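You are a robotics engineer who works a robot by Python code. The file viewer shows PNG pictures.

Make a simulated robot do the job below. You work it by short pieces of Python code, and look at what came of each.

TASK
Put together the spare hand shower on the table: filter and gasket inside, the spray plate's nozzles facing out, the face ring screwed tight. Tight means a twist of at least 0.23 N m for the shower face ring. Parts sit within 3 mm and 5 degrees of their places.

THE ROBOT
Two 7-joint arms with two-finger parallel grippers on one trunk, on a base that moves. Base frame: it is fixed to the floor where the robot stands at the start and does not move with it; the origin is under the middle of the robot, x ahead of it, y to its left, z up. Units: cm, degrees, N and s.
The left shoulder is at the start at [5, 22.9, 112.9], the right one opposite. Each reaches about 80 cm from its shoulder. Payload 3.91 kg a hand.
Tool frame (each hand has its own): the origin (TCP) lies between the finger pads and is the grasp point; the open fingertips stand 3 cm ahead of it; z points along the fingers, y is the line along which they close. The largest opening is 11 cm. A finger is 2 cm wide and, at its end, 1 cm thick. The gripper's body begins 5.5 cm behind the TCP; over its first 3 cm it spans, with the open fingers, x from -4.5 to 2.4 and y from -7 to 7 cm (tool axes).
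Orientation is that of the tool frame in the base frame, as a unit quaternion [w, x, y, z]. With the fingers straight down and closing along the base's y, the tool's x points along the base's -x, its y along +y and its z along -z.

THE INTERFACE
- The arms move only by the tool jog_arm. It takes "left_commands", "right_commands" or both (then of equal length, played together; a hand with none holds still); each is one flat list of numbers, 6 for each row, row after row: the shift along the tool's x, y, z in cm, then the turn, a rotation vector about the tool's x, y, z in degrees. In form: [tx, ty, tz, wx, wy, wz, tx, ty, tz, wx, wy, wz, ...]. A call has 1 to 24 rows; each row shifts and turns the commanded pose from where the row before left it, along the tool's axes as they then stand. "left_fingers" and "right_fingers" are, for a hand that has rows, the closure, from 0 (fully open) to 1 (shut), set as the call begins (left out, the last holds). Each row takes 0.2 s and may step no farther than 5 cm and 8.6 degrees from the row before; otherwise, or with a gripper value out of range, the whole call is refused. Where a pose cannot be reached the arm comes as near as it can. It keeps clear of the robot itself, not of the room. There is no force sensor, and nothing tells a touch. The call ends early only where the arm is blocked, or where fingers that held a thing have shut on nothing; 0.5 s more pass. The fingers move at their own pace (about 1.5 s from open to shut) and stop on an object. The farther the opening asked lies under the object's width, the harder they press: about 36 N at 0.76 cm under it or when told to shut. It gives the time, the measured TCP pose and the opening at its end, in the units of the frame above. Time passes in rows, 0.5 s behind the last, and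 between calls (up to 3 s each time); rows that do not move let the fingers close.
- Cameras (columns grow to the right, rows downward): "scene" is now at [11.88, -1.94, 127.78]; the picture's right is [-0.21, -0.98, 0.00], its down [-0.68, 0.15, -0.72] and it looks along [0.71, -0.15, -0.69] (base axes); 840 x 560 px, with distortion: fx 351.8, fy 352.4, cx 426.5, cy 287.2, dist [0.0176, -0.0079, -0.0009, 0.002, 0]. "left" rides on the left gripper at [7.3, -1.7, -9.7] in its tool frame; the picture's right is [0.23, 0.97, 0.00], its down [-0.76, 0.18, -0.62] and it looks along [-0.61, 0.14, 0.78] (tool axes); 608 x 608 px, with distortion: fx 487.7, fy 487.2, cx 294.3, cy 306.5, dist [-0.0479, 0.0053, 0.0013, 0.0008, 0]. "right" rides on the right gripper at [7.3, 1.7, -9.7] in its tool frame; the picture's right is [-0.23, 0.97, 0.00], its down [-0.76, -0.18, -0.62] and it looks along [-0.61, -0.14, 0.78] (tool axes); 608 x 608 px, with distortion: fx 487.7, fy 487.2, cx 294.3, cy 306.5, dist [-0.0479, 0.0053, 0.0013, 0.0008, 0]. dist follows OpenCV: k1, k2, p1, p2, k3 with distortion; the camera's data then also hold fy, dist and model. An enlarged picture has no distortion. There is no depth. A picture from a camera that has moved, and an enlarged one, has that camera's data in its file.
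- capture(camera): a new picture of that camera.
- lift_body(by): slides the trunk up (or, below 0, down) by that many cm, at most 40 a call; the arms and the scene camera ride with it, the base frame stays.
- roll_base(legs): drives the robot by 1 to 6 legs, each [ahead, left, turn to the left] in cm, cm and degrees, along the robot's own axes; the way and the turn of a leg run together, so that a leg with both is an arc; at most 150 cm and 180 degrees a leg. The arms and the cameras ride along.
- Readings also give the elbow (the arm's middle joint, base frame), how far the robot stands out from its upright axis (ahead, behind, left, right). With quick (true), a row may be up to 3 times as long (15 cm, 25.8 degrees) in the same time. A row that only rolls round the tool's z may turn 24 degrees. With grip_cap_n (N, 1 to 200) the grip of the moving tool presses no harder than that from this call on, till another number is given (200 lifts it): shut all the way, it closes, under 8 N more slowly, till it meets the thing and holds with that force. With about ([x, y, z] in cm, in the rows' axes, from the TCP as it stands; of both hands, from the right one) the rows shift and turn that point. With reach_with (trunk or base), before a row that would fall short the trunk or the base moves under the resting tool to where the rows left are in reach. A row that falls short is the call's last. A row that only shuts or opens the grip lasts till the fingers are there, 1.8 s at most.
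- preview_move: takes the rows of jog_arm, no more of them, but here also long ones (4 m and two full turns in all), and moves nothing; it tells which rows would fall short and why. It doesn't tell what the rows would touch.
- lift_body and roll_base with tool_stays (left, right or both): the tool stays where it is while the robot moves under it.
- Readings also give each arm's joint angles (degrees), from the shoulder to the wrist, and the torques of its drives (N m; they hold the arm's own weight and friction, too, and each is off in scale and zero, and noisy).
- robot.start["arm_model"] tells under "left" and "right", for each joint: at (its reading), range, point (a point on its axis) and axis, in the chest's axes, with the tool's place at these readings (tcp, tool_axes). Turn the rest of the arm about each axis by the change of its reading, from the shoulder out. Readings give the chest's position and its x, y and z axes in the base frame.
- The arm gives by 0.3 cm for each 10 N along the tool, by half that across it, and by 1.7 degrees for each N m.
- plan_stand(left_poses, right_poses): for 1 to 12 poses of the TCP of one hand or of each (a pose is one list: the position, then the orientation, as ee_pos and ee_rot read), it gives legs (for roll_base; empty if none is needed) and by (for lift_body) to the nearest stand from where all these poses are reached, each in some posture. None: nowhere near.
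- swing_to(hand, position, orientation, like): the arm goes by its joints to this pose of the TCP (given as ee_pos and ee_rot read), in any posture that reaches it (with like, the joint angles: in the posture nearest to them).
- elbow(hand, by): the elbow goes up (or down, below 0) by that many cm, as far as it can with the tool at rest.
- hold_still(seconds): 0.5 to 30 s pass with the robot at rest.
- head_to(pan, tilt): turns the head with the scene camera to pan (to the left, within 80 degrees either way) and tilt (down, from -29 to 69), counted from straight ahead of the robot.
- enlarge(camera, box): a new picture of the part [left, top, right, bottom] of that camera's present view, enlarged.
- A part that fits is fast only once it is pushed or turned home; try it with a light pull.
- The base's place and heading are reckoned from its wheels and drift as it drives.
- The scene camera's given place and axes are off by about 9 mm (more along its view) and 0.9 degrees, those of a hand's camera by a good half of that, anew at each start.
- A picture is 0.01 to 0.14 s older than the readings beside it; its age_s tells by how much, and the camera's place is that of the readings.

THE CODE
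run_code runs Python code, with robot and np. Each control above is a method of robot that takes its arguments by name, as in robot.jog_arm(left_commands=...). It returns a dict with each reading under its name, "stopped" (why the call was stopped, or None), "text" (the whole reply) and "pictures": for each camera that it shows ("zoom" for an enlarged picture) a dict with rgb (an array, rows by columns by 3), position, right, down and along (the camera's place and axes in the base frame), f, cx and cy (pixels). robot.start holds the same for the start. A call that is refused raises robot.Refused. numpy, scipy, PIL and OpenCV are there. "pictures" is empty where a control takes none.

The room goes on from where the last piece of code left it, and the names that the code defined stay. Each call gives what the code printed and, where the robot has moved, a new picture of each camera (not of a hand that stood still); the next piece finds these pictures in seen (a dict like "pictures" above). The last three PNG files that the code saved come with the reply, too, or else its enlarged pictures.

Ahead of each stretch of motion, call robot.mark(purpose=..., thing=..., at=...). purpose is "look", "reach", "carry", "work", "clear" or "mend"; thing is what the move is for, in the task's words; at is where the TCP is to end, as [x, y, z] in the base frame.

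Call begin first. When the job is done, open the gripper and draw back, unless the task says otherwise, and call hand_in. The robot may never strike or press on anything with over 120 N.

Request:
begin()

```text
The code runs in /workdir/runs/start0.
t: 0.0
left_ee_pos: [41.46, 4.88, 118.95]
left_ee_rot: [0.0, -0.001, 1.0, 0.0]
left_width: 11.01
left_joint angles: [123.9, 19.4, -89.1, 84.9, 121.5, -104.2, 69.8]
left_joint torques: [13.47, -0.17, 6.41, -3.51, 0.13, 0.19, -0.1]
left_elbow: [29.62, 31.18, 130.01]
right_ee_pos: [29.34, -19.43, 117.61]
right_ee_rot: [0.001, 0.001, 1.0, -0.001]
right_width: 10.99
right_joint angles: [115.4, 50.4, -67.9, 119.8, -52.0, 115.2, -98.6]
right_joint torques: [8.57, -2.27, 3.91, -2.27, 0.0, 0.13, 0.0]
right_elbow: [23.75, -45.37, 122.79]
trunk travel left (down, up): [-34.9, 15.4]
robot x, y, heading: [0.07, 0.1, -0.1]
stands out: [45.9, 29.5, 37.2, 52.3]
chest position: [-0.01, -0.06, 113.03]
chest axes: [[1.0, 0.0, 0.0], [0.0, 1.0, 0.0], [0.0, 0.0, 1.0]]
head pan, tilt: [-12.2, 43.7]
at 0 s; pictures: scene, right, left
```

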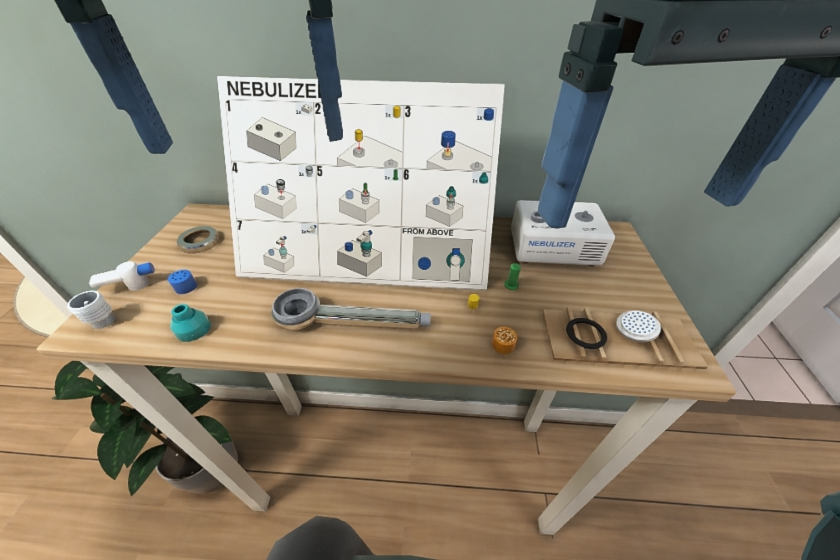

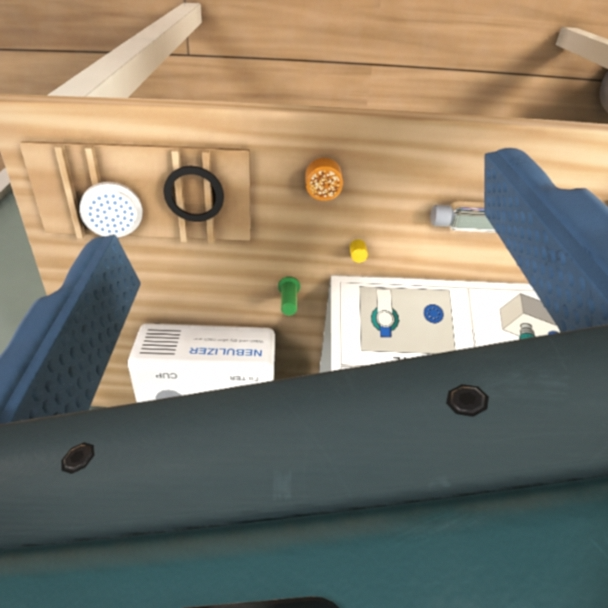

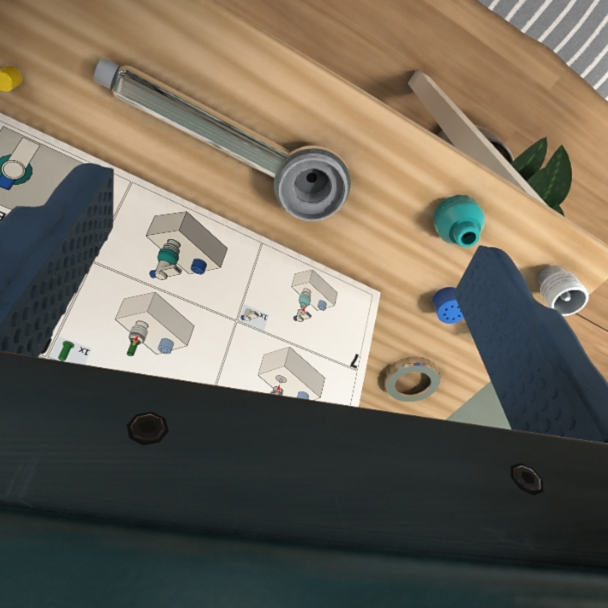

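```python
import numpy as np, cv2, json
from PIL import Image
print(robot.start.keys())
for k,v in robot.start['pictures'].items():
    print(k,{a:b for a,b in v.items() if a!='rgb'})
print(robot.start['arm_model'])
z1=robot.enlarge(camera='scene',box=[255,255,455,355])
z2=robot.enlarge(camera='scene',box=[460,270,720,400])
z3=robot.enlarge(camera='scene',box=[150,200,260,280])
print(z1['text'])
print({a:b for a,b in z1['pictures']['zoom'].items() if a!='rgb'}, z1['pictures']['zoom']['rgb'].shape)
```

```text
dict_keys(['stopped', 'text', 't', 'left_ee_pos', 'left_ee_rot', 'left_width', 'left_joint angles', 'left_joint torques', 'left_elbow', 'right_ee_pos', 'right_ee_rot', 'right_width', 'right_joint angles', 'right_joint torques', 'right_elbow', 'trunk travel left (down, up)', 'robot x, y, heading', 'stands out', 'chest position', 'chest axes', 'head pan, tilt', 'pictures', 'arm_model'])
scene {'position': array([ 11.88,  -1.94, 127.78]), 'right': array([-0.2119, -0.9773,  0.    ]), 'down': array([-0.6752,  0.1464, -0.723 ]), 'along': array([ 0.7066, -0.1532, -0.6909]), 'f': 351.8, 'cx': 426.5, 'cy': 287.2, 'fy': 352.4, 'dist': array([ 0.0176, -0.0079, -0.0009,  0.002 ,  0.    ]), 'model': 'radial', 'age_s': 0.032}
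right {'position': array([ 22.06, -17.69, 127.25]), 'right': array([ 2.284e-01,  9.736e-01, -5.000e-04]), 'down': array([ 0.7598, -0.1779,  0.6253]), 'along': array([ 0.6088, -0.1431, -0.7804]), 'f': 487.7, 'cx': 294.3, 'cy': 306.5, 'fy': 487.2, 'dist': array([-0.0479,  0.0053,  0.0013,  0.0008,  0.    ]), 'model': 'radial', 'age_s': 0.02}
left {'position': array([ 34.15,   3.11, 128.82]), 'right': array([-2.282e-01,  9.736e-01, -3.000e-04]), 'down': array([0.7605, 0.1784, 0.6242]), 'along': array([ 0.6078,  0.1422, -0.7812]), 'f': 487.7, 'cx': 294.3, 'cy': 306.5, 'fy': 487.2, 'dist': array([-0.0479,  0.0053,  0.0013,  0.0008,  0.    ]), 'model': 'radial', 'age_s': 0.036}
{'left': {'at': [123.92, 19.45, -89.1, 84.93, 121.5, -104.16, 69.76], 'range': [[-66.0, 170.0], [-23.0, 147.0], [-147.0, 147.0], [2.0, 144.0], [-164.0, 164.0], [-115.0, 115.0], [-172.0, 172.0]], 'point': [[5.0, 16.46, 0.0], [5.0, 22.9, 0.0], [12.28, 26.0, 4.89], [29.79, 31.34, 16.71], [34.52, 23.43, 20.07], [41.37, 4.88, 25.06], [41.37, 4.87, 19.56]], 'axis': [[0.0, -1.0, 0.0], [-0.5581, 0.0, 0.8298], [-0.7825, -0.333, -0.5262], [0.5623, -0.0149, -0.8268], [-0.3356, 0.9097, -0.2446], [-0.9382, -0.3461, 0.0001], [0.0001, 0.0001, 1.0]], 'slides': [False, False, False, False, False, False, False], 'tcp': [41.37, 4.87, 6.06], 'tool_axes': [[-1.0, -0.0001, 0.0001], [-0.0001, 1.0, -0.0001], [-0.0001, -0.0001, -1.0]]}, 'right': {'at': [115.38, 50.45, -67.91, 119.79, -52.02, 115.16, -98.56], 'range': [[-66.0, 170.0], [-23.0, 147.0], [-147.0, 147.0], [2.0, 144.0], [-164.0, 164.0], [-115.0, 115.0], [-172.0, 172.0]], 'point': [[5.0, -16.46, 0.0], [5.0, -22.9, 0.0], [10.35, -30.07, 2.54], [23.8, -45.62, 9.75], [26.57, -37.78, 14.95], [29.32, -19.52, 23.62], [29.32, -19.52, 18.12]], 'axis': [[0.0, -1.0, 0.0], [0.4286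, 0.0, -0.9035], [0.5753, -0.771, 0.2729], [-0.6591, -0.2394, 0.7129], [0.1345, 0.8952, 0.425], [-0.9888, 0.149, -0.0009], [0.0009, -0.0004, -1.0]], 'slides': [False, False, False, False, False, False, False], 'tcp': [29.34, -19.53, 4.62], 'tool_axes': [[-1.0, 0.0002, -0.0009], [0.0002, 1.0, -0.0004], [0.0009, -0.0004, -1.0]]}}
4.20 times; it has an f, cx and cy of its own
{'position': array([ 11.88,  -1.94, 127.78]), 'right': array([-0.2119, -0.9773,  0.    ]), 'down': array([-0.6752,  0.1464, -0.723 ]), 'along': array([ 0.7066, -0.1532, -0.6909]), 'f': 1479.1, 'cx': 720.3, 'cy': 207.1, 'age_s': 0.032} (564, 840, 3)
at 0 s; pictures: 002_zoom.png, 003_zoom.png, 004_zoom.png
```

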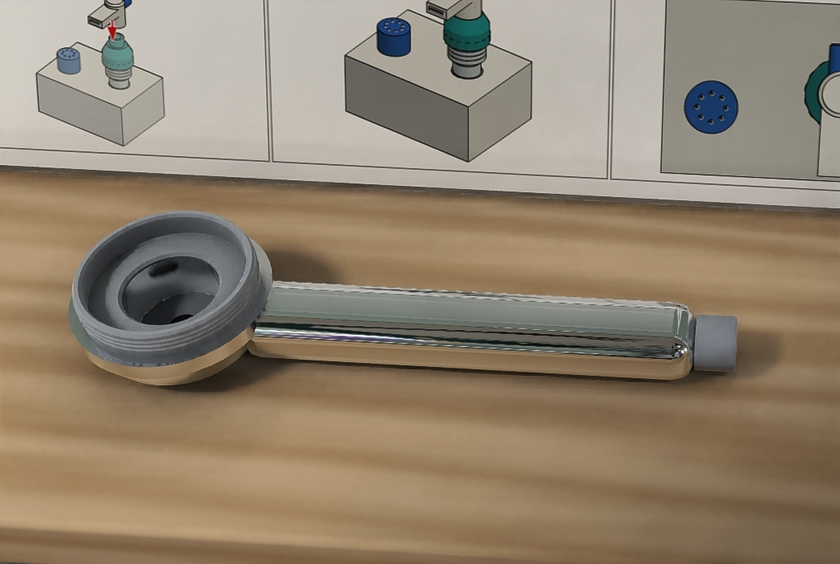

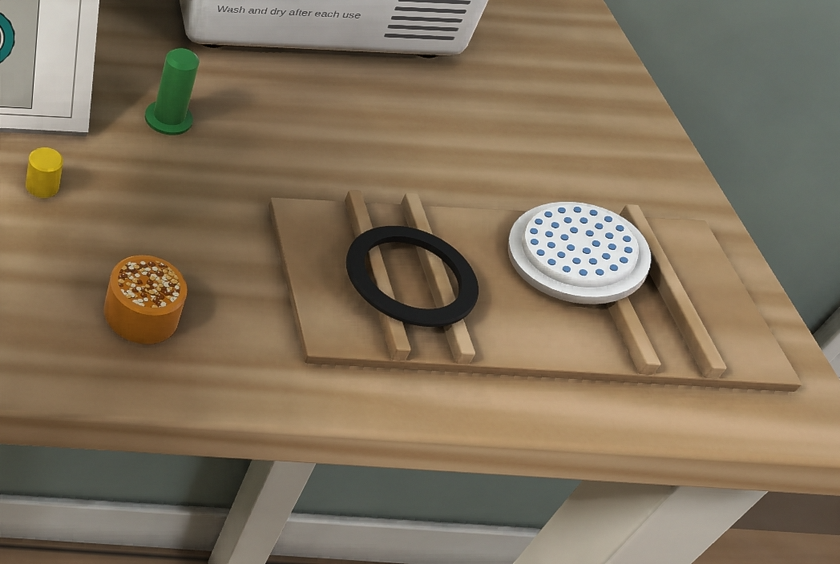

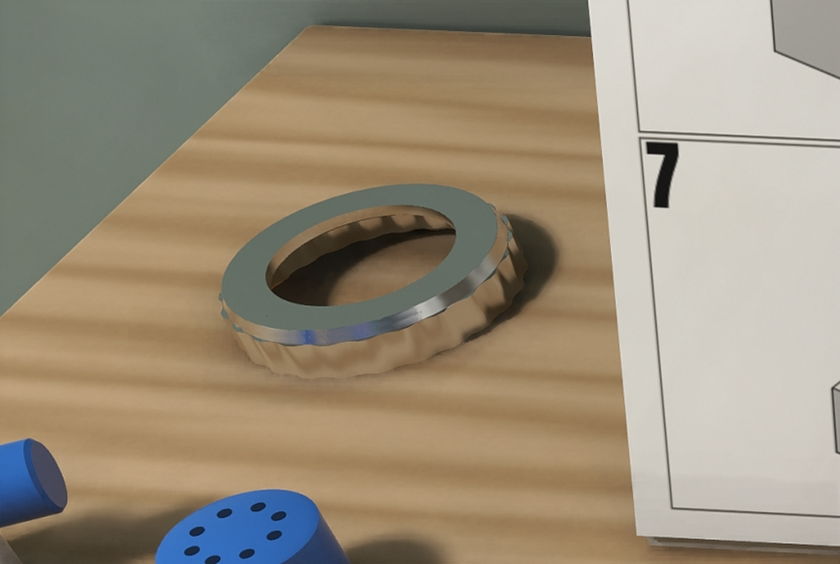

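```python
Z={}
def zoom(cam,box,name=None):
    r=robot.enlarge(camera=cam,box=[int(b) for b in box]); p=r['pictures']['zoom']
    if name: Z[name]=p
    return p
Z['s_body']=z1['pictures']['zoom'];Z['s_parts']=z2['pictures']['zoom'];Z['s_ring']=z3['pictures']['zoom']
a=zoom('left',[255,128,369,242],'l_body')
b=zoom('left',[362,330,464,432],'l_ring')
c=zoom('right',[60,130,240,270],'r_parts')
for p in (a,b,c): print(p['rgb'].shape,p['f'],p['cx'],p['cy'])
```

```text
(608, 608, 3) 2566.2 210.3 948.3
(608, 608, 3) 2871.4 -398.7 -137.7
(608, 608, 3) 1606.1 787.0 661.1
at 0 s; pictures: 005_zoom.png, 006_zoom.png, 007_zoom.png
```

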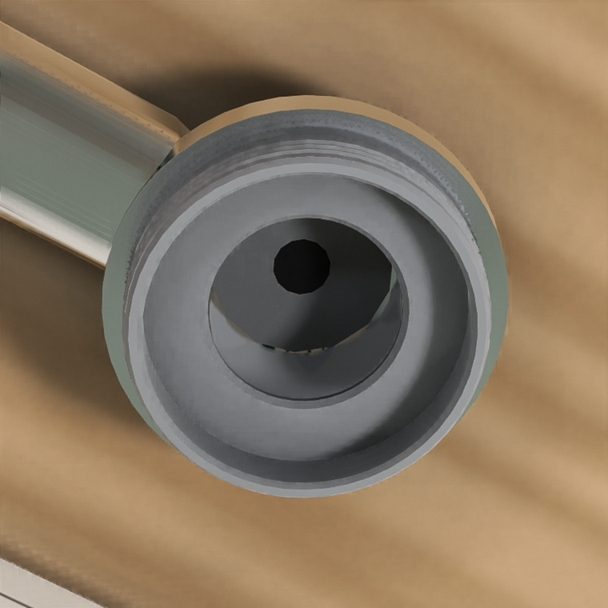

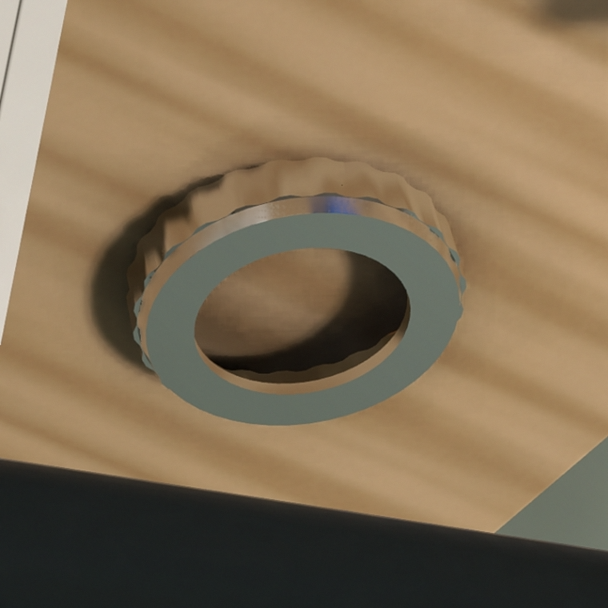

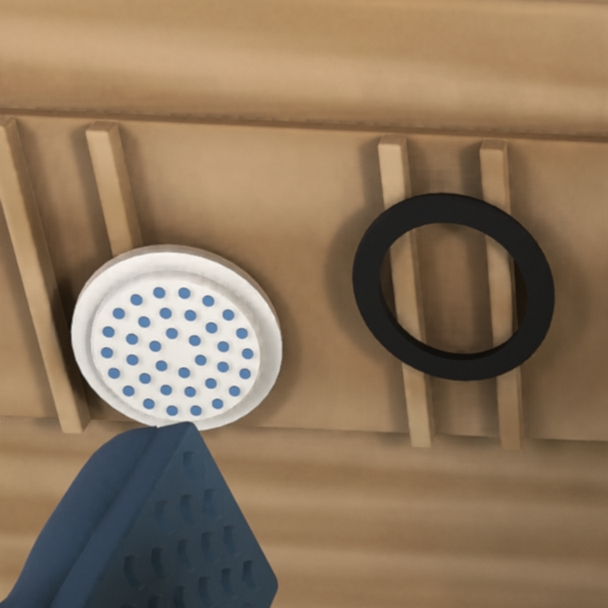

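```python
a=zoom('scene',[590,285,730,379],'s_plate')
b=zoom('right',[55,150,165,260],'r_plate')
c=zoom('right',[273,130,375,232],'r_filter')
for p in (a,b,c): print(p['rgb'].shape,p['f'],p['cx'],p['cy'])
```

```text
(564, 840, 3) 2126.3 -975.6 12.9
(608, 608, 3) 2601.0 1300.7 854.9
(608, 608, 3) 2864.3 128.3 1046.9
at 0 s; pictures: 008_zoom.png, 009_zoom.png, 010_zoom.png
```

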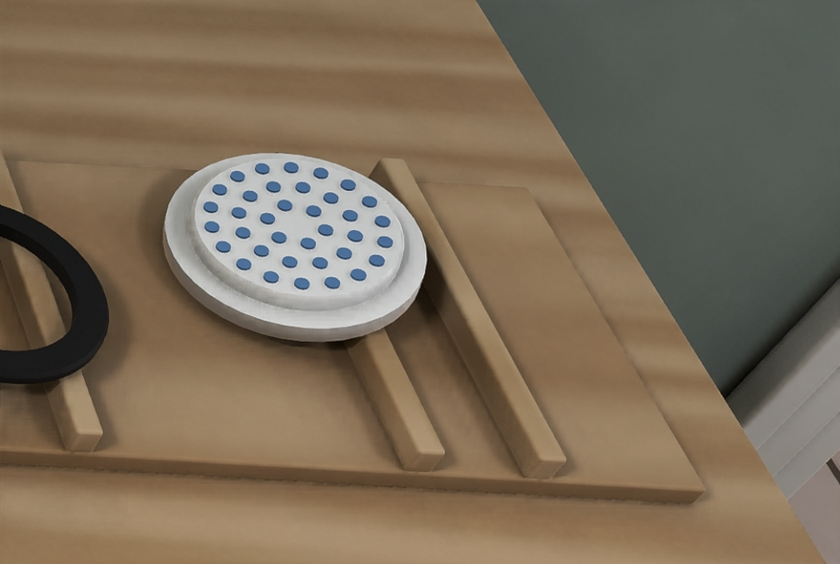

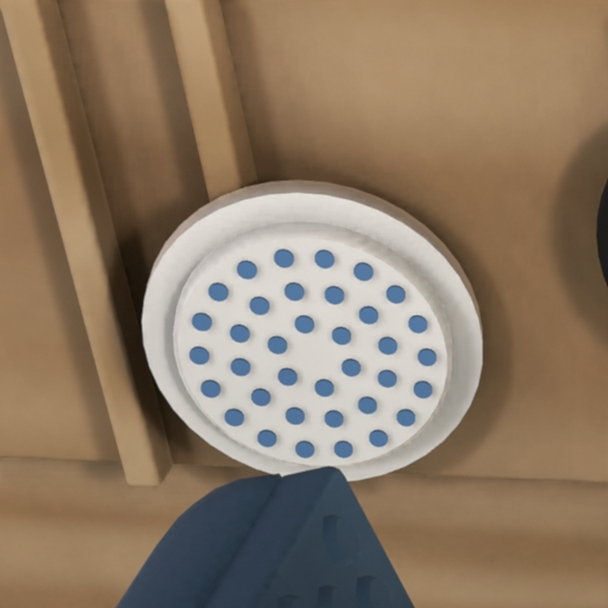

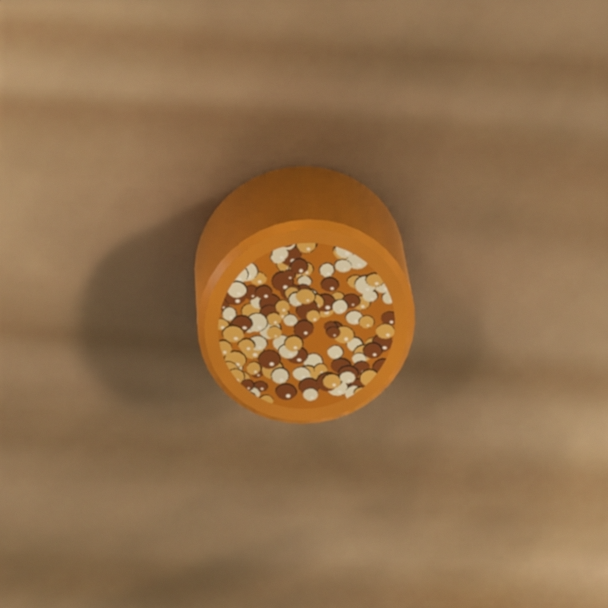

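```python
from scipy.spatial.transform import Rotation as Rot
from scipy.optimize import least_squares
from scipy import ndimage as ndi
np.set_printoptions(precision=3,suppress=True,linewidth=160)
def camR(p):
    M=np.stack([p['right'],p['down'],p['along']],1); U,_,Vt=np.linalg.svd(M); return U@Vt
def Kof(p): return np.array([[p['f'],0,p['cx']],[0,p.get('fy',p['f']),p['cy']],[0,0,1.]])
def norm_pts(p,uv):
    uv=np.asarray(uv,float).reshape(-1,1,2)
    return cv2.undistortPoints(uv,Kof(p),np.asarray(p.get('dist',np.zeros(5)),float)).reshape(-1,2)
def ray(p,uv):
    n=norm_pts(p,uv); d=np.c_[n,np.ones(len(n))]@camR(p).T
    return d/np.linalg.norm(d,axis=1,keepdims=True)
def proj(p,X):
    X=(np.asarray(X,float).reshape(-1,3)-p['position'])@camR(p)
    uv,_=cv2.projectPoints(X,np.zeros(3),np.zeros(3),Kof(p),np.asarray(p.get('dist',np.zeros(5)),float))
    return uv.reshape(-1,2)
def onz(p,uv,z):
    d=ray(p,uv); t=(z-p['position'][2])/d[:,2]; return p['position']+d*t[:,None]
def tri(obs):
    A=np.zeros((3,3));b=np.zeros(3);L=[]
    for p,uv in obs:
        d=ray(p,uv)[0];M=np.eye(3)-np.outer(d,d);A+=M;b+=M@p['position'];L.append((M,p['position']))
    X=np.linalg.solve(A,b); return X,[round(float(np.linalg.norm(M@(X-o))),2) for M,o in L]
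S0=robot.start['pictures']
print('body',tri([(Z['s_body'],(166,273)),(Z['l_body'],(309,327))]))
print('ring',tri([(Z['s_ring'],(361,256)),(Z['l_ring'],(303,320))]))
print('filter',tri([(Z['s_parts'],(148,282)),(Z['r_filter'],(306,322))]))
print('plate',tri([(Z['s_plate'],(297,225)),(Z['r_plate'],(314,355))]))
print('gasket',tri([(Z['s_parts'],(412,273)),(Z['r_parts'],(453,289))]))
print('handle end',tri([(S0['left'],(101,70)),(S0['right'],(436,216)),(S0['scene'],(429,318))]))
print('yellow',tri([(S0['left'],(2,79)),(S0['right'],(359,254)),(S0['scene'],(474,297))]))
print('board corner',tri([(S0['right'],(249,151)),(Z['s_parts'],(306,357))]))
print('board corner',tri([(S0['right'],(250,240)),(Z['s_parts'],(271,198))]))
print('card corner',tri([(S0['right'],(331,276)),(Z['s_parts'],(88,132))]))
print('card corner',tri([(S0['left'],(380,293)),(S0['scene'],(236,277))]))
```

```text
body (array([51.25 ,  9.117, 90.197]), [0.36, 0.36])
ring (array([72.671, 27.219, 89.805]), [0.67, 0.67])
filter (array([ 39.614, -19.184,  89.14 ]), [0.08, 0.08])
plate (array([ 37.339, -37.491,  90.182]), [0.23, 0.23])
gasket (array([ 37.77 , -30.234,  89.28 ]), [0.11, 0.11])
handle end (array([46.295, -9.854, 87.238]), [0.15, 0.39, 0.24])
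yellow (array([ 48.345, -17.475,  88.054]), [0.2, 0.45, 0.28])
board corner (array([ 35.943, -24.949,  87.295]), [0.1, 0.1])
board corner (array([ 43.928, -27.074,  88.106]), [0.01, 0.01])
card corner (array([ 50.191, -20.452,  87.643]), [0.17, 0.17])
card corner (array([62.211, 19.629, 87.676]), [0.62, 0.62])
at 0 s; pictures: none, as the robot has not moved
```

```python
def blobs(p):
    im=p['rgb'].astype(float); m=(im[...,2]-im[...,0]>45)&(im[...,2]>125)
    lab,n=ndi.label(m); out=[]
    for i in range(1,n+1):
        ys,xs=np.nonzero(lab==i)
        if 40<len(xs)<500: out.append((xs.mean(),ys.mean()))
    return np.array(out)
for k,z in (('s_plate',89.5),('r_plate',89.5)):
    B=blobs(Z[k]); P=onz(Z[k],B,z); c=P.mean(0); r=np.linalg.norm(P-c,axis=1)
    print(k,len(B),c,np.sort(r).round(2))
    grp=np.digitize(r,[0.9,1.55])
    d=ray(Z[k],B);o=Z[k]['position']
    def res(x):
        n=np.array([x[0],x[1],1.]);n/=np.linalg.norm(n);C=np.array([x[2],x[3],z])
        t=((C-o)@n)/(d@n);Q=o+d*t[:,None]
        return np.linalg.norm(Q-C,axis=1)-x[4:7][grp]
    s=least_squares(res,[0,0,c[0],c[1],.6,1.2,1.8]);print(s.x,np.degrees(np.arctan(s.x[:2])),np.std(s.fun))
a=zoom('scene',[226,262,366,356],'s_body2')
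b=zoom('scene',[435,292,575,386],'s_filter')
c=zoom('scene',[516,286,656,380],'s_gasket')
```

```text
s_plate 36 [ 37.64  -38.262  89.5  ] [0.59 0.59 0.63 0.64 0.71 0.72 1.15 1.15 1.17 1.18 1.27 1.27 1.33 1.33 1.4  1.41 1.43 1.43 1.7  1.71 1.75 1.77 1.77 1.77 1.89 1.91 1.91 1.92 2.04 2.05 2.06
 2.07 2.13 2.14 2.16 2.16]
[  0.064   0.23   37.641 -38.254   0.599   1.196   1.795] [ 3.654 12.934] 0.0016205890917249932
r_plate 36 [ 37.848 -37.76   89.5  ] [0.57 0.57 0.58 0.59 0.64 0.64 1.11 1.11 1.14 1.14 1.16 1.17 1.22 1.23 1.24 1.25 1.27 1.28 1.66 1.67 1.67 1.69 1.71 1.71 1.74 1.76 1.79 1.8  1.82 1.85 1.87
 1.88 1.89 1.9  1.91 1.93]
[  0.062   0.241  37.849 -37.753   0.575   1.15    1.726] [ 3.57  13.526] 0.0007655034078802923
at 0 s; pictures: 011_zoom.png, 012_zoom.png, 013_zoom.png
```

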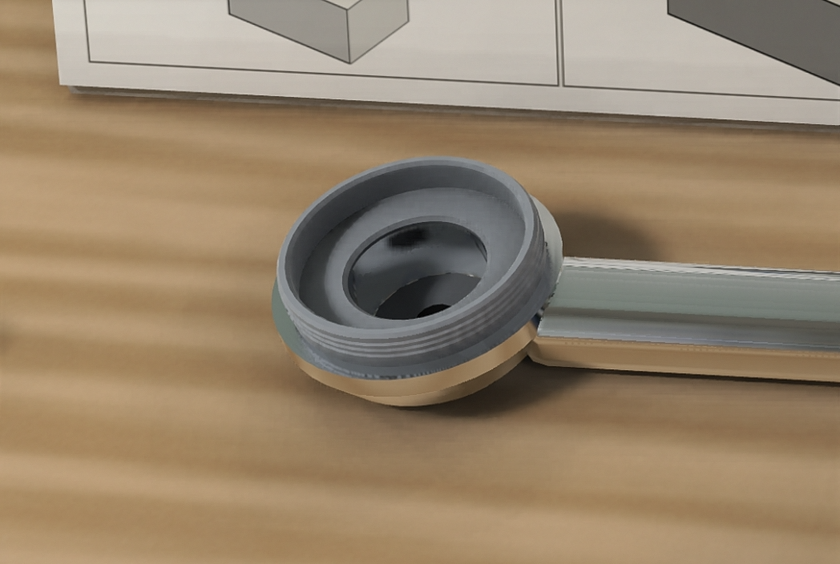

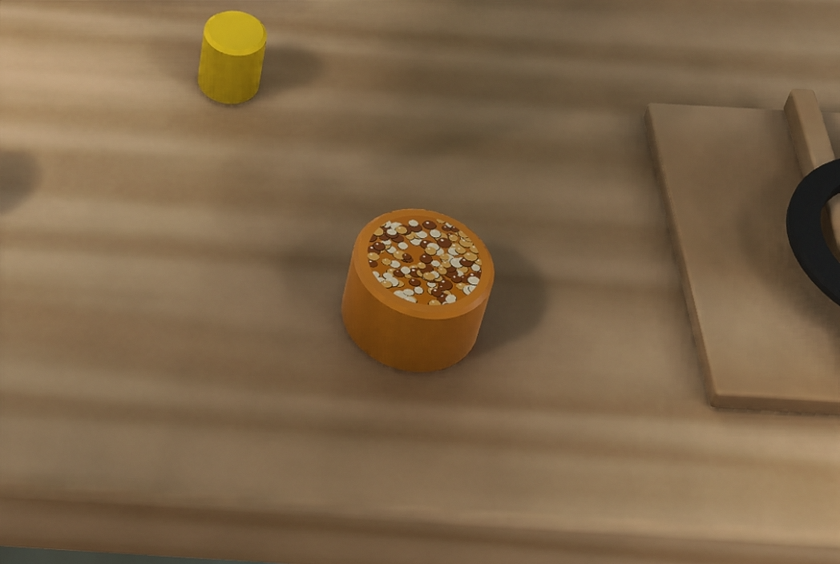

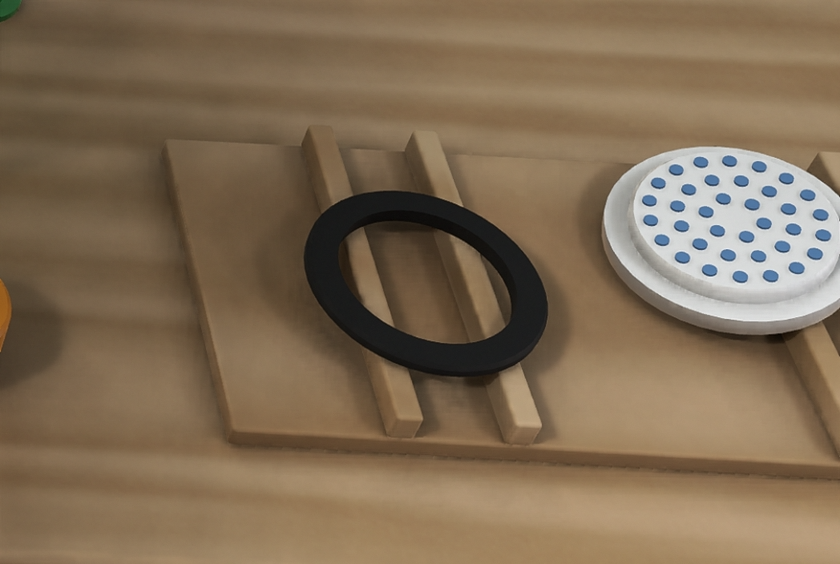

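```python
def basis(n):
    n=np.asarray(n,float);n=n/np.linalg.norm(n);a=np.array([1.,0,0]);a=a-n*(a@n);a/=np.linalg.norm(a);return a,np.cross(n,a),n
def circ(C,r,n=(0,0,1),ang=None):
    if ang is None: ang=np.arange(0,360,3.)
    a,b,n=basis(n);t=np.radians(ang);return np.asarray(C,float)+r*(np.outer(np.cos(t),a)+np.outer(np.sin(t),b))
def edges(p,C,r,n=(0,0,1),ang=None,w=5,sign=0,minstr=3,sig=1.0):
    if ang is None: ang=np.arange(0,360,3.)
    ang=np.asarray(ang,float)
    U=proj(p,circ(C,r,n,ang));T=proj(p,circ(C,r,n,ang+.5))-U;T/=np.linalg.norm(T,axis=1,keepdims=True)
    N=np.c_[T[:,1],-T[:,0]];O=proj(p,circ(C,r*1.01,n,ang))-U;N*=np.sign((N*O).sum(1))[:,None]
    im=ndi.gaussian_filter(p['rgb'].astype(float),(sig,sig,0));s=np.arange(-w-1,w+1.01,.25);out=[]
    H,W=im.shape[:2]
    for u,nn in zip(U,N):
        q=u+s[:,None]*nn
        if q.min()<1 or q[:,0].max()>W-2 or q[:,1].max()>H-2: continue
        v=np.stack([ndi.map_coordinates(im[...,c],[q[:,1],q[:,0]],order=1) for c in range(3)],1)
        g=(v[8:]-v[:-8])/2; gs=np.linalg.norm(g,axis=1)/1.732 if sign==0 else sign*g.mean(1)
        gs=ndi.gaussian_filter1d(gs,1.5);i=gs.argmax()
        if gs[i]<minstr or i==0 or i==len(gs)-1: continue
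        d=(gs[i-1]-gs[i+1])/(2*(gs[i-1]-2*gs[i]+gs[i+1]))
        out.append(u+(s[4+i]+d*.25)*nn)
    return np.array(out).reshape(-1,2)
def cres(p,E,C,r,n=(0,0,1)):
    # residual in px of edge points E against a 3D circle
    a,b,n=basis(n);C=np.asarray(C,float);o=p['position'];Rm=camR(p);q=norm_pts(p,E)
    def rad(q):
        d=np.c_[q,np.ones(len(q))]@Rm.T;t=((C-o)@n)/(d@n);return np.linalg.norm(o+d*t[:,None]-C,axis=1)-r
    e=1/p['f'];r0=rad(q);g=np.hypot(rad(q+[e,0])-r0,rad(q+[0,e])-r0);return r0/g
def fit1(p,pts,z,tilt=False,n0=(0,0,1),it=2,w=4,ang=None,sign=0,minstr=3):
    P=onz(p,pts,z);c=P.mean(0);x=np.array([c[0],c[1],np.linalg.norm(P-c,axis=1).mean(),n0[0]/n0[2],n0[1]/n0[2]]);E=np.array(pts,float)
    for k in range(it+1):
        fr=5 if (tilt and k>0) else 3
        def f(y):
            v=np.r_[y,x[fr:]];return cres(p,E,[v[0],v[1],z],v[2],[v[3],v[4],1])
        s=least_squares(f,x[:fr],loss='soft_l1',f_scale=.5);x[:fr]=s.x
        if k<it: E=edges(p,[x[0],x[1],z],x[2],[x[3],x[4],1],ang=ang,w=w if k==0 else 3,sign=sign,minstr=minstr)
    return x,E,np.median(abs(s.fun))
def show(p,items=(),pts=(),name='o.png',crop=None,k=1):
    im=p['rgb'].copy();off=np.zeros(2)
    if crop is not None: im=im[crop[1]:crop[3],crop[0]:crop[2]];off=np.array(crop[:2],float)
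    im=np.ascontiguousarray(cv2.resize(im,None,fx=k,fy=k,interpolation=cv2.INTER_CUBIC))
    cols=[(255,0,0),(0,255,0),(0,160,255),(255,255,0),(255,0,255),(0,255,255),(255,128,0)]
    for i,X in enumerate([proj(p,X) for X in items]+list(pts)):
        for u in X:
            u=(np.array(u)-off+.5)*k-.5
            if abs(u).max()<1e4: cv2.circle(im,(int(round(u[0]*16)),int(round(u[1]*16))),14,cols[i%7],-1,cv2.LINE_AA,4)
    Image.fromarray(im).save(name)
p=Z['l_body']
xa,Ea,m=fit1(p,[(143,325),(310,172),(477,330),(310,487)],90.2,tilt=True);print(xa,m,len(Ea))
xb,Eb,m=fit1(p,[(208,310),(308,214),(409,312),(308,408)],89.5,tilt=True,minstr=1.5);print(xb,m,len(Eb))
show(p,pts=[Ea,Eb],name='a.png',crop=[90,80,530,520],k=2)
p=Z['s_body2']
xc,Ec,m=fit1(p,[(286,275),(330,204),(425,165),(500,176),(530,222),(490,288),(380,327),(310,313)],90.2,tilt=True);print(xc,m,len(Ec))
xd,Ed,m=fit1(p,[(342,280),(370,236),(430,215),(478,229),(492,258),(470,294),(400,321),(355,305)],89.5,tilt=True,minstr=1.5);print(xd,m,len(Ed))
show(p,pts=[Ec,Ed],name='b.png',crop=[260,140,580,420],k=3)
```

```text
[51.476  8.808  2.707 -0.002 -0.024] 0.4785941098870019 111
[51.42   8.787  1.651  0.038 -0.049] 0.3711338535573618 105
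[51.235  9.533  2.877  0.017 -0.06 ] 0.4591747946859157 108
[51.137  9.531  1.752 -0.013 -0.007] 0.2598576345951078 102
at 0 s; pictures: a.png, b.png
```

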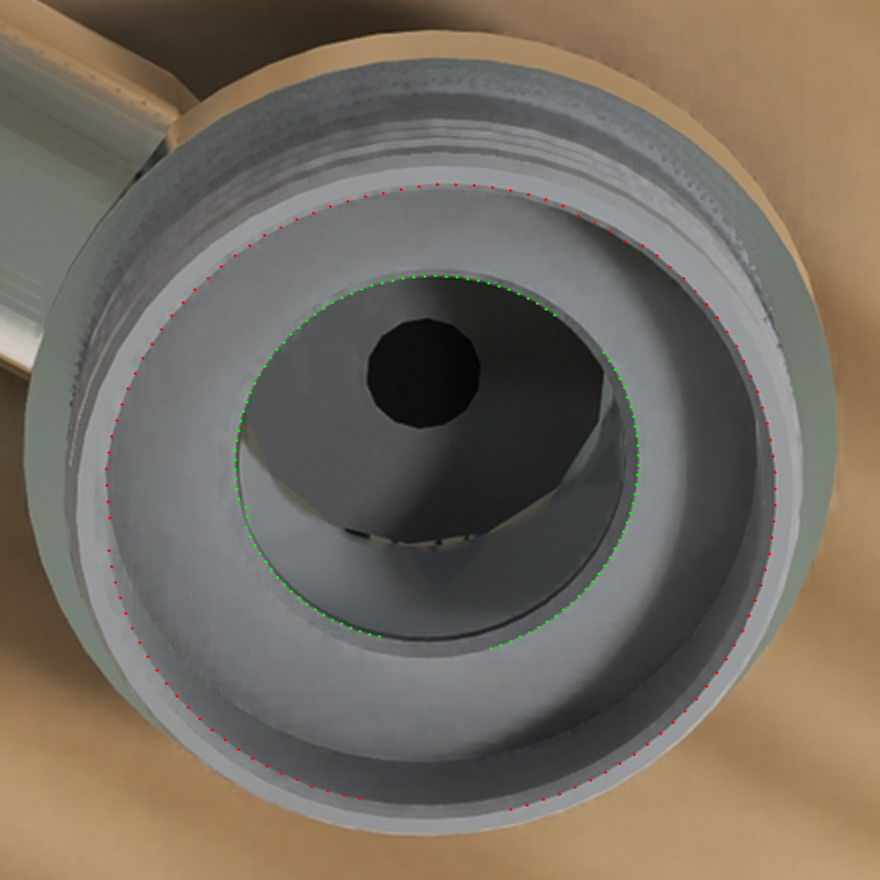

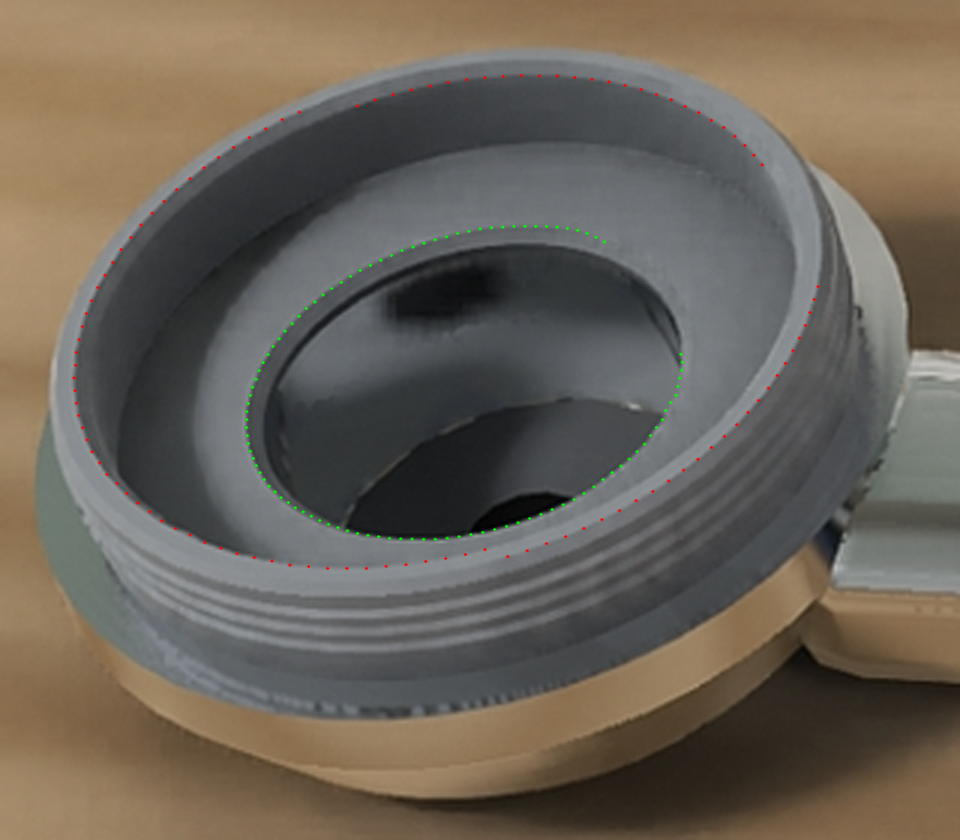

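```python
p=S0['scene']
uv=np.array([(236,277),(487,288),(504,84),(218,76)],float)
def card(x):
    a=np.array([x[0],x[1],87.3]);u=np.array([-np.sin(x[2]),-np.cos(x[2]),0]);n=np.array([np.cos(x[2]),-np.sin(x[2]),0])
    v=n*np.sin(x[3])+np.array([0,0,np.cos(x[3])]);return np.array([a,a+u*x[4],a+u*x[4]+v*x[5],a+v*x[5]])
s=least_squares(lambda x:(proj(p,card(x))-uv).ravel(),[62,19.6,.28,.3,42,30]);print(s.x,np.degrees(s.x[2:4]),s.fun);print(card(s.x))
zoom('right',[0,215,200,415],'r_f1');zoom('right',[408,135,608,335],'r_f2');zoom('scene',[500,0,840,240],'s_rf')
```

```text
[62.84  20.494  0.285  0.534 42.884 30.629] [16.315 30.615] [ 0.092 -0.726  0.226  0.716 -0.211 -1.18  -0.077  1.22 ]
[[ 62.84   20.494  87.3  ]
 [ 50.793 -20.664  87.3  ]
 [ 65.763 -25.045 113.659]
 [ 77.81   16.112 113.659]]
at 0 s; pictures: 014_zoom.png, 015_zoom.png, 016_zoom.png
```

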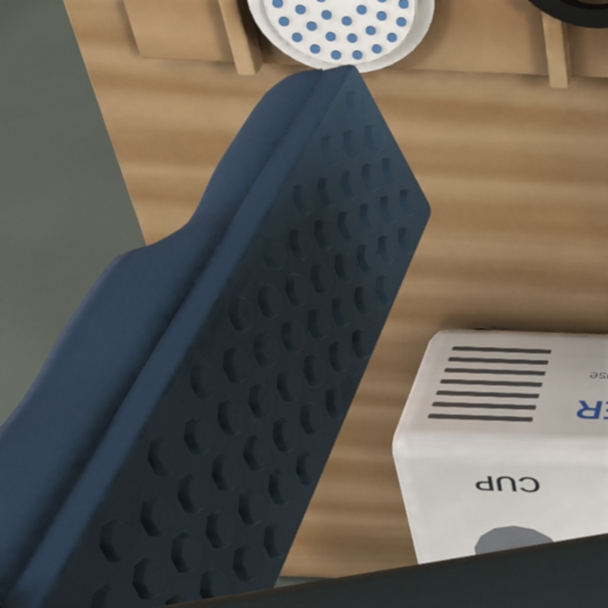

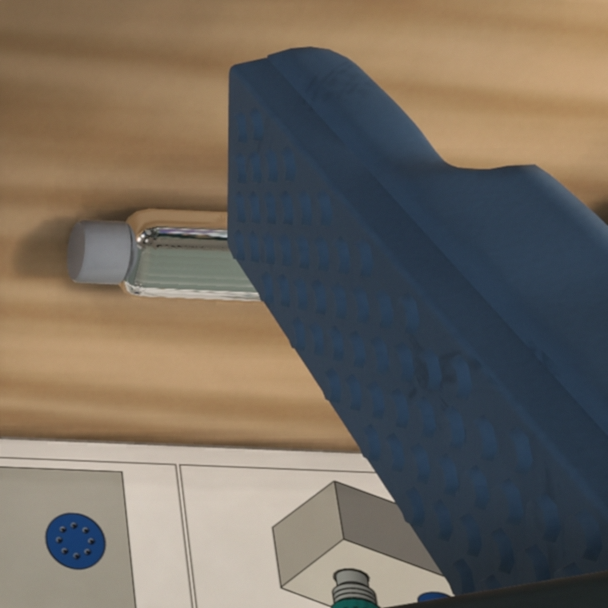

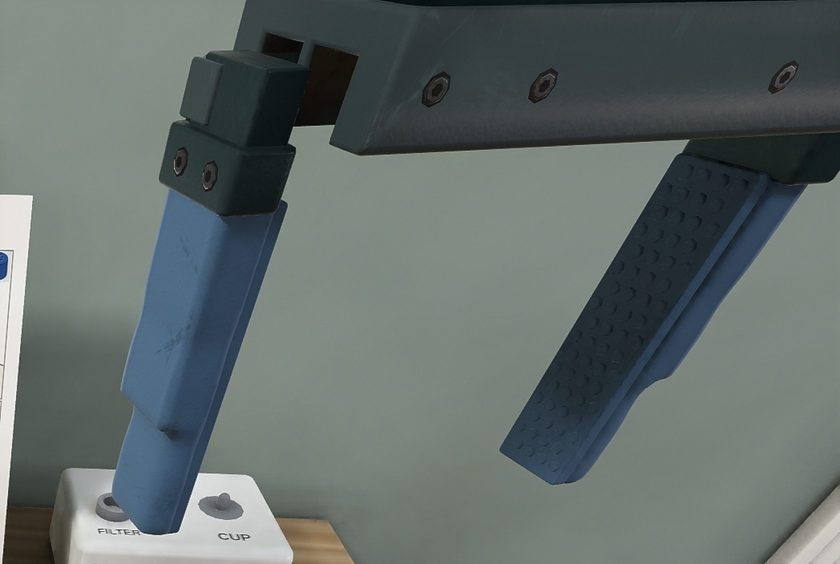

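```python
def quatR(q): return Rot.from_quat([q[1],q[2],q[3],q[0]]).as_matrix()
def Rquat(R):
    q=Rot.from_matrix(R).as_quat();return [float(q[3]),float(q[0]),float(q[1]),float(q[2])]
st=robot.start
def pose(r,h): return np.array(r[h+'_ee_pos'],float),quatR(r[h+'_ee_rot'])
for h in ('left','right'):
    P,R=pose(st,h);p=S0[h];print(h,st[h+'_ee_pos'],st[h+'_ee_rot'],R.T@(p['position']-P));print(R.T@camR(p))
P,R=pose(st,'right')
for k,uvs,y in (('r_f1',[(355,66),(431,211)],-5.5),('r_f2',[(230,67),(228,250)],5.5),('s_rf',[(499,451),(553,485)],-5.5)):
    p=Z[k];o=R.T@(p['position']-P);d=ray(p,uvs)@R
    print(k,'on y',o+d*((y-o[1])/d[:,1])[:,None],'on z',o+d*((3-o[2])/d[:,2])[:,None])
zoom('left',[0,140,200,340],'l_f1');zoom('left',[408,215,608,415],'l_f2');zoom('scene',[60,0,380,215],'s_lf')
```

```text
left [41.46, 4.88, 118.95] [0.0, -0.001, 1.0, 0.0] [ 7.314 -1.755 -9.87 ]
[[ 0.226 -0.761 -0.608]
 [ 0.974  0.177  0.141]
 [ 0.    -0.624  0.781]]
right [29.34, -19.43, 117.61] [0.001, 0.001, 1.0, -0.001] [ 7.264  1.706 -9.658]
[[-0.226 -0.761 -0.607]
 [ 0.974 -0.178 -0.14 ]
 [-0.001 -0.623  0.782]]
r_f1 on y [[ 1.017 -5.5    3.639]
 [-0.911 -5.5    3.623]] on z [[ 1.318 -5.153  3.   ]
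 [-0.527 -5.162  3.   ]]
r_f2 on y [[ 1.519  5.5    2.705]
 [-0.318  5.5    2.687]] on z [[ 1.382  5.591  3.   ]
 [-0.51   5.596  3.   ]]
s_rf on y [[ 0.017 -5.5    1.88 ]
 [ 1.945 -5.5    1.862]] on z [[-1.596 -7.619  3.   ]
 [ 0.485 -7.656  3.   ]]
at 0 s; pictures: 017_zoom.png, 018_zoom.png, 019_zoom.png
```

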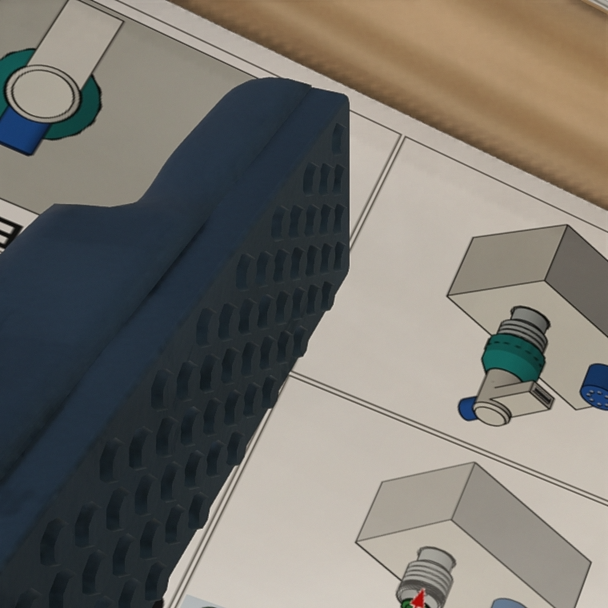

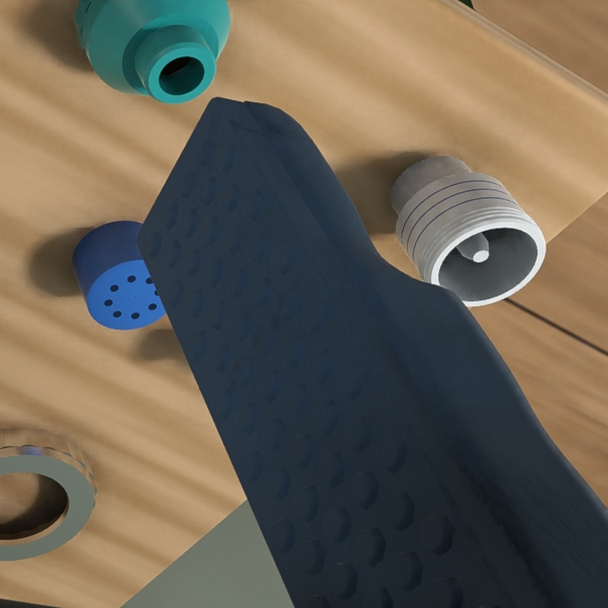

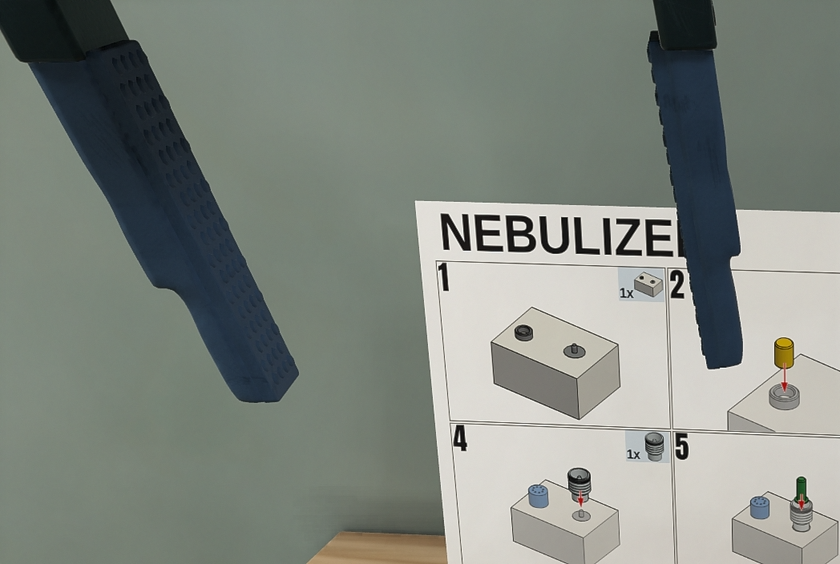

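```python
for k,p in Z.items(): p['cam']={'s':'scene','l':'left','r':'right'}[k[0]]
for k,p in S0.items(): p['cam']=k
def zoom(cam,box,name=None):
    r=robot.enlarge(camera=cam,box=[int(b) for b in box]); p=r['pictures']['zoom'];p['cam']=cam
    if name: Z[name]=p
    return p
CARD=card(s.x) if False else np.array([[62.84,20.494,87.3],[50.793,-20.664,87.3],[65.763,-25.045,113.659],[77.81,16.112,113.659]])
CAL={c:np.zeros(6) for c in ('scene','left','right')}
def cor(p,cal=None):
    c=(cal or CAL)[p['cam']];R=camR(p);q=dict(p);q['position']=p['position']+R@c[:3];R2=R@Rot.from_rotvec(np.radians(c[3:])).as_matrix()
    q['right'],q['down'],q['along']=R2.T;return q
def rect(p,O,u,v,W,H,res):
    gx,gy=np.meshgrid(np.arange(int(W*res)),np.arange(int(H*res)))
    X=O+gx.reshape(-1,1)/res*u+gy.reshape(-1,1)/res*v
    uv=proj(p,X).astype(np.float32).reshape(gx.shape+(2,))
    return cv2.remap(p['rgb'],uv[...,0],uv[...,1],cv2.INTER_CUBIC)
zoom('scene',[215,150,425,290],'s_card1');zoom('scene',[300,160,510,300],'s_card2')
zoom('left',[90,170,390,470],'l_card');zoom('right',[310,200,570,460],'r_card');zoom('left',[0,30,200,230],'l_card2')
cu=(CARD[1]-CARD[0]);cu/=np.linalg.norm(cu);cv_=(CARD[0]-CARD[3]);cv_/=np.linalg.norm(cv_)
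O=CARD[0]-cu*2-cv_*20
ims={k:rect(Z[k],O,cu,cv_,47,22,30) for k in ('s_card1','s_card2','l_card','r_card','l_card2')}
Image.fromarray(np.vstack([ims['s_card1'],ims['l_card']])).save('a.png');Image.fromarray(np.vstack([ims['s_card2'],ims['r_card'],ims['l_card2']])).resize((940,1320)).save('b.png')
```

```text
at 0 s; pictures: a.png, b.png
```

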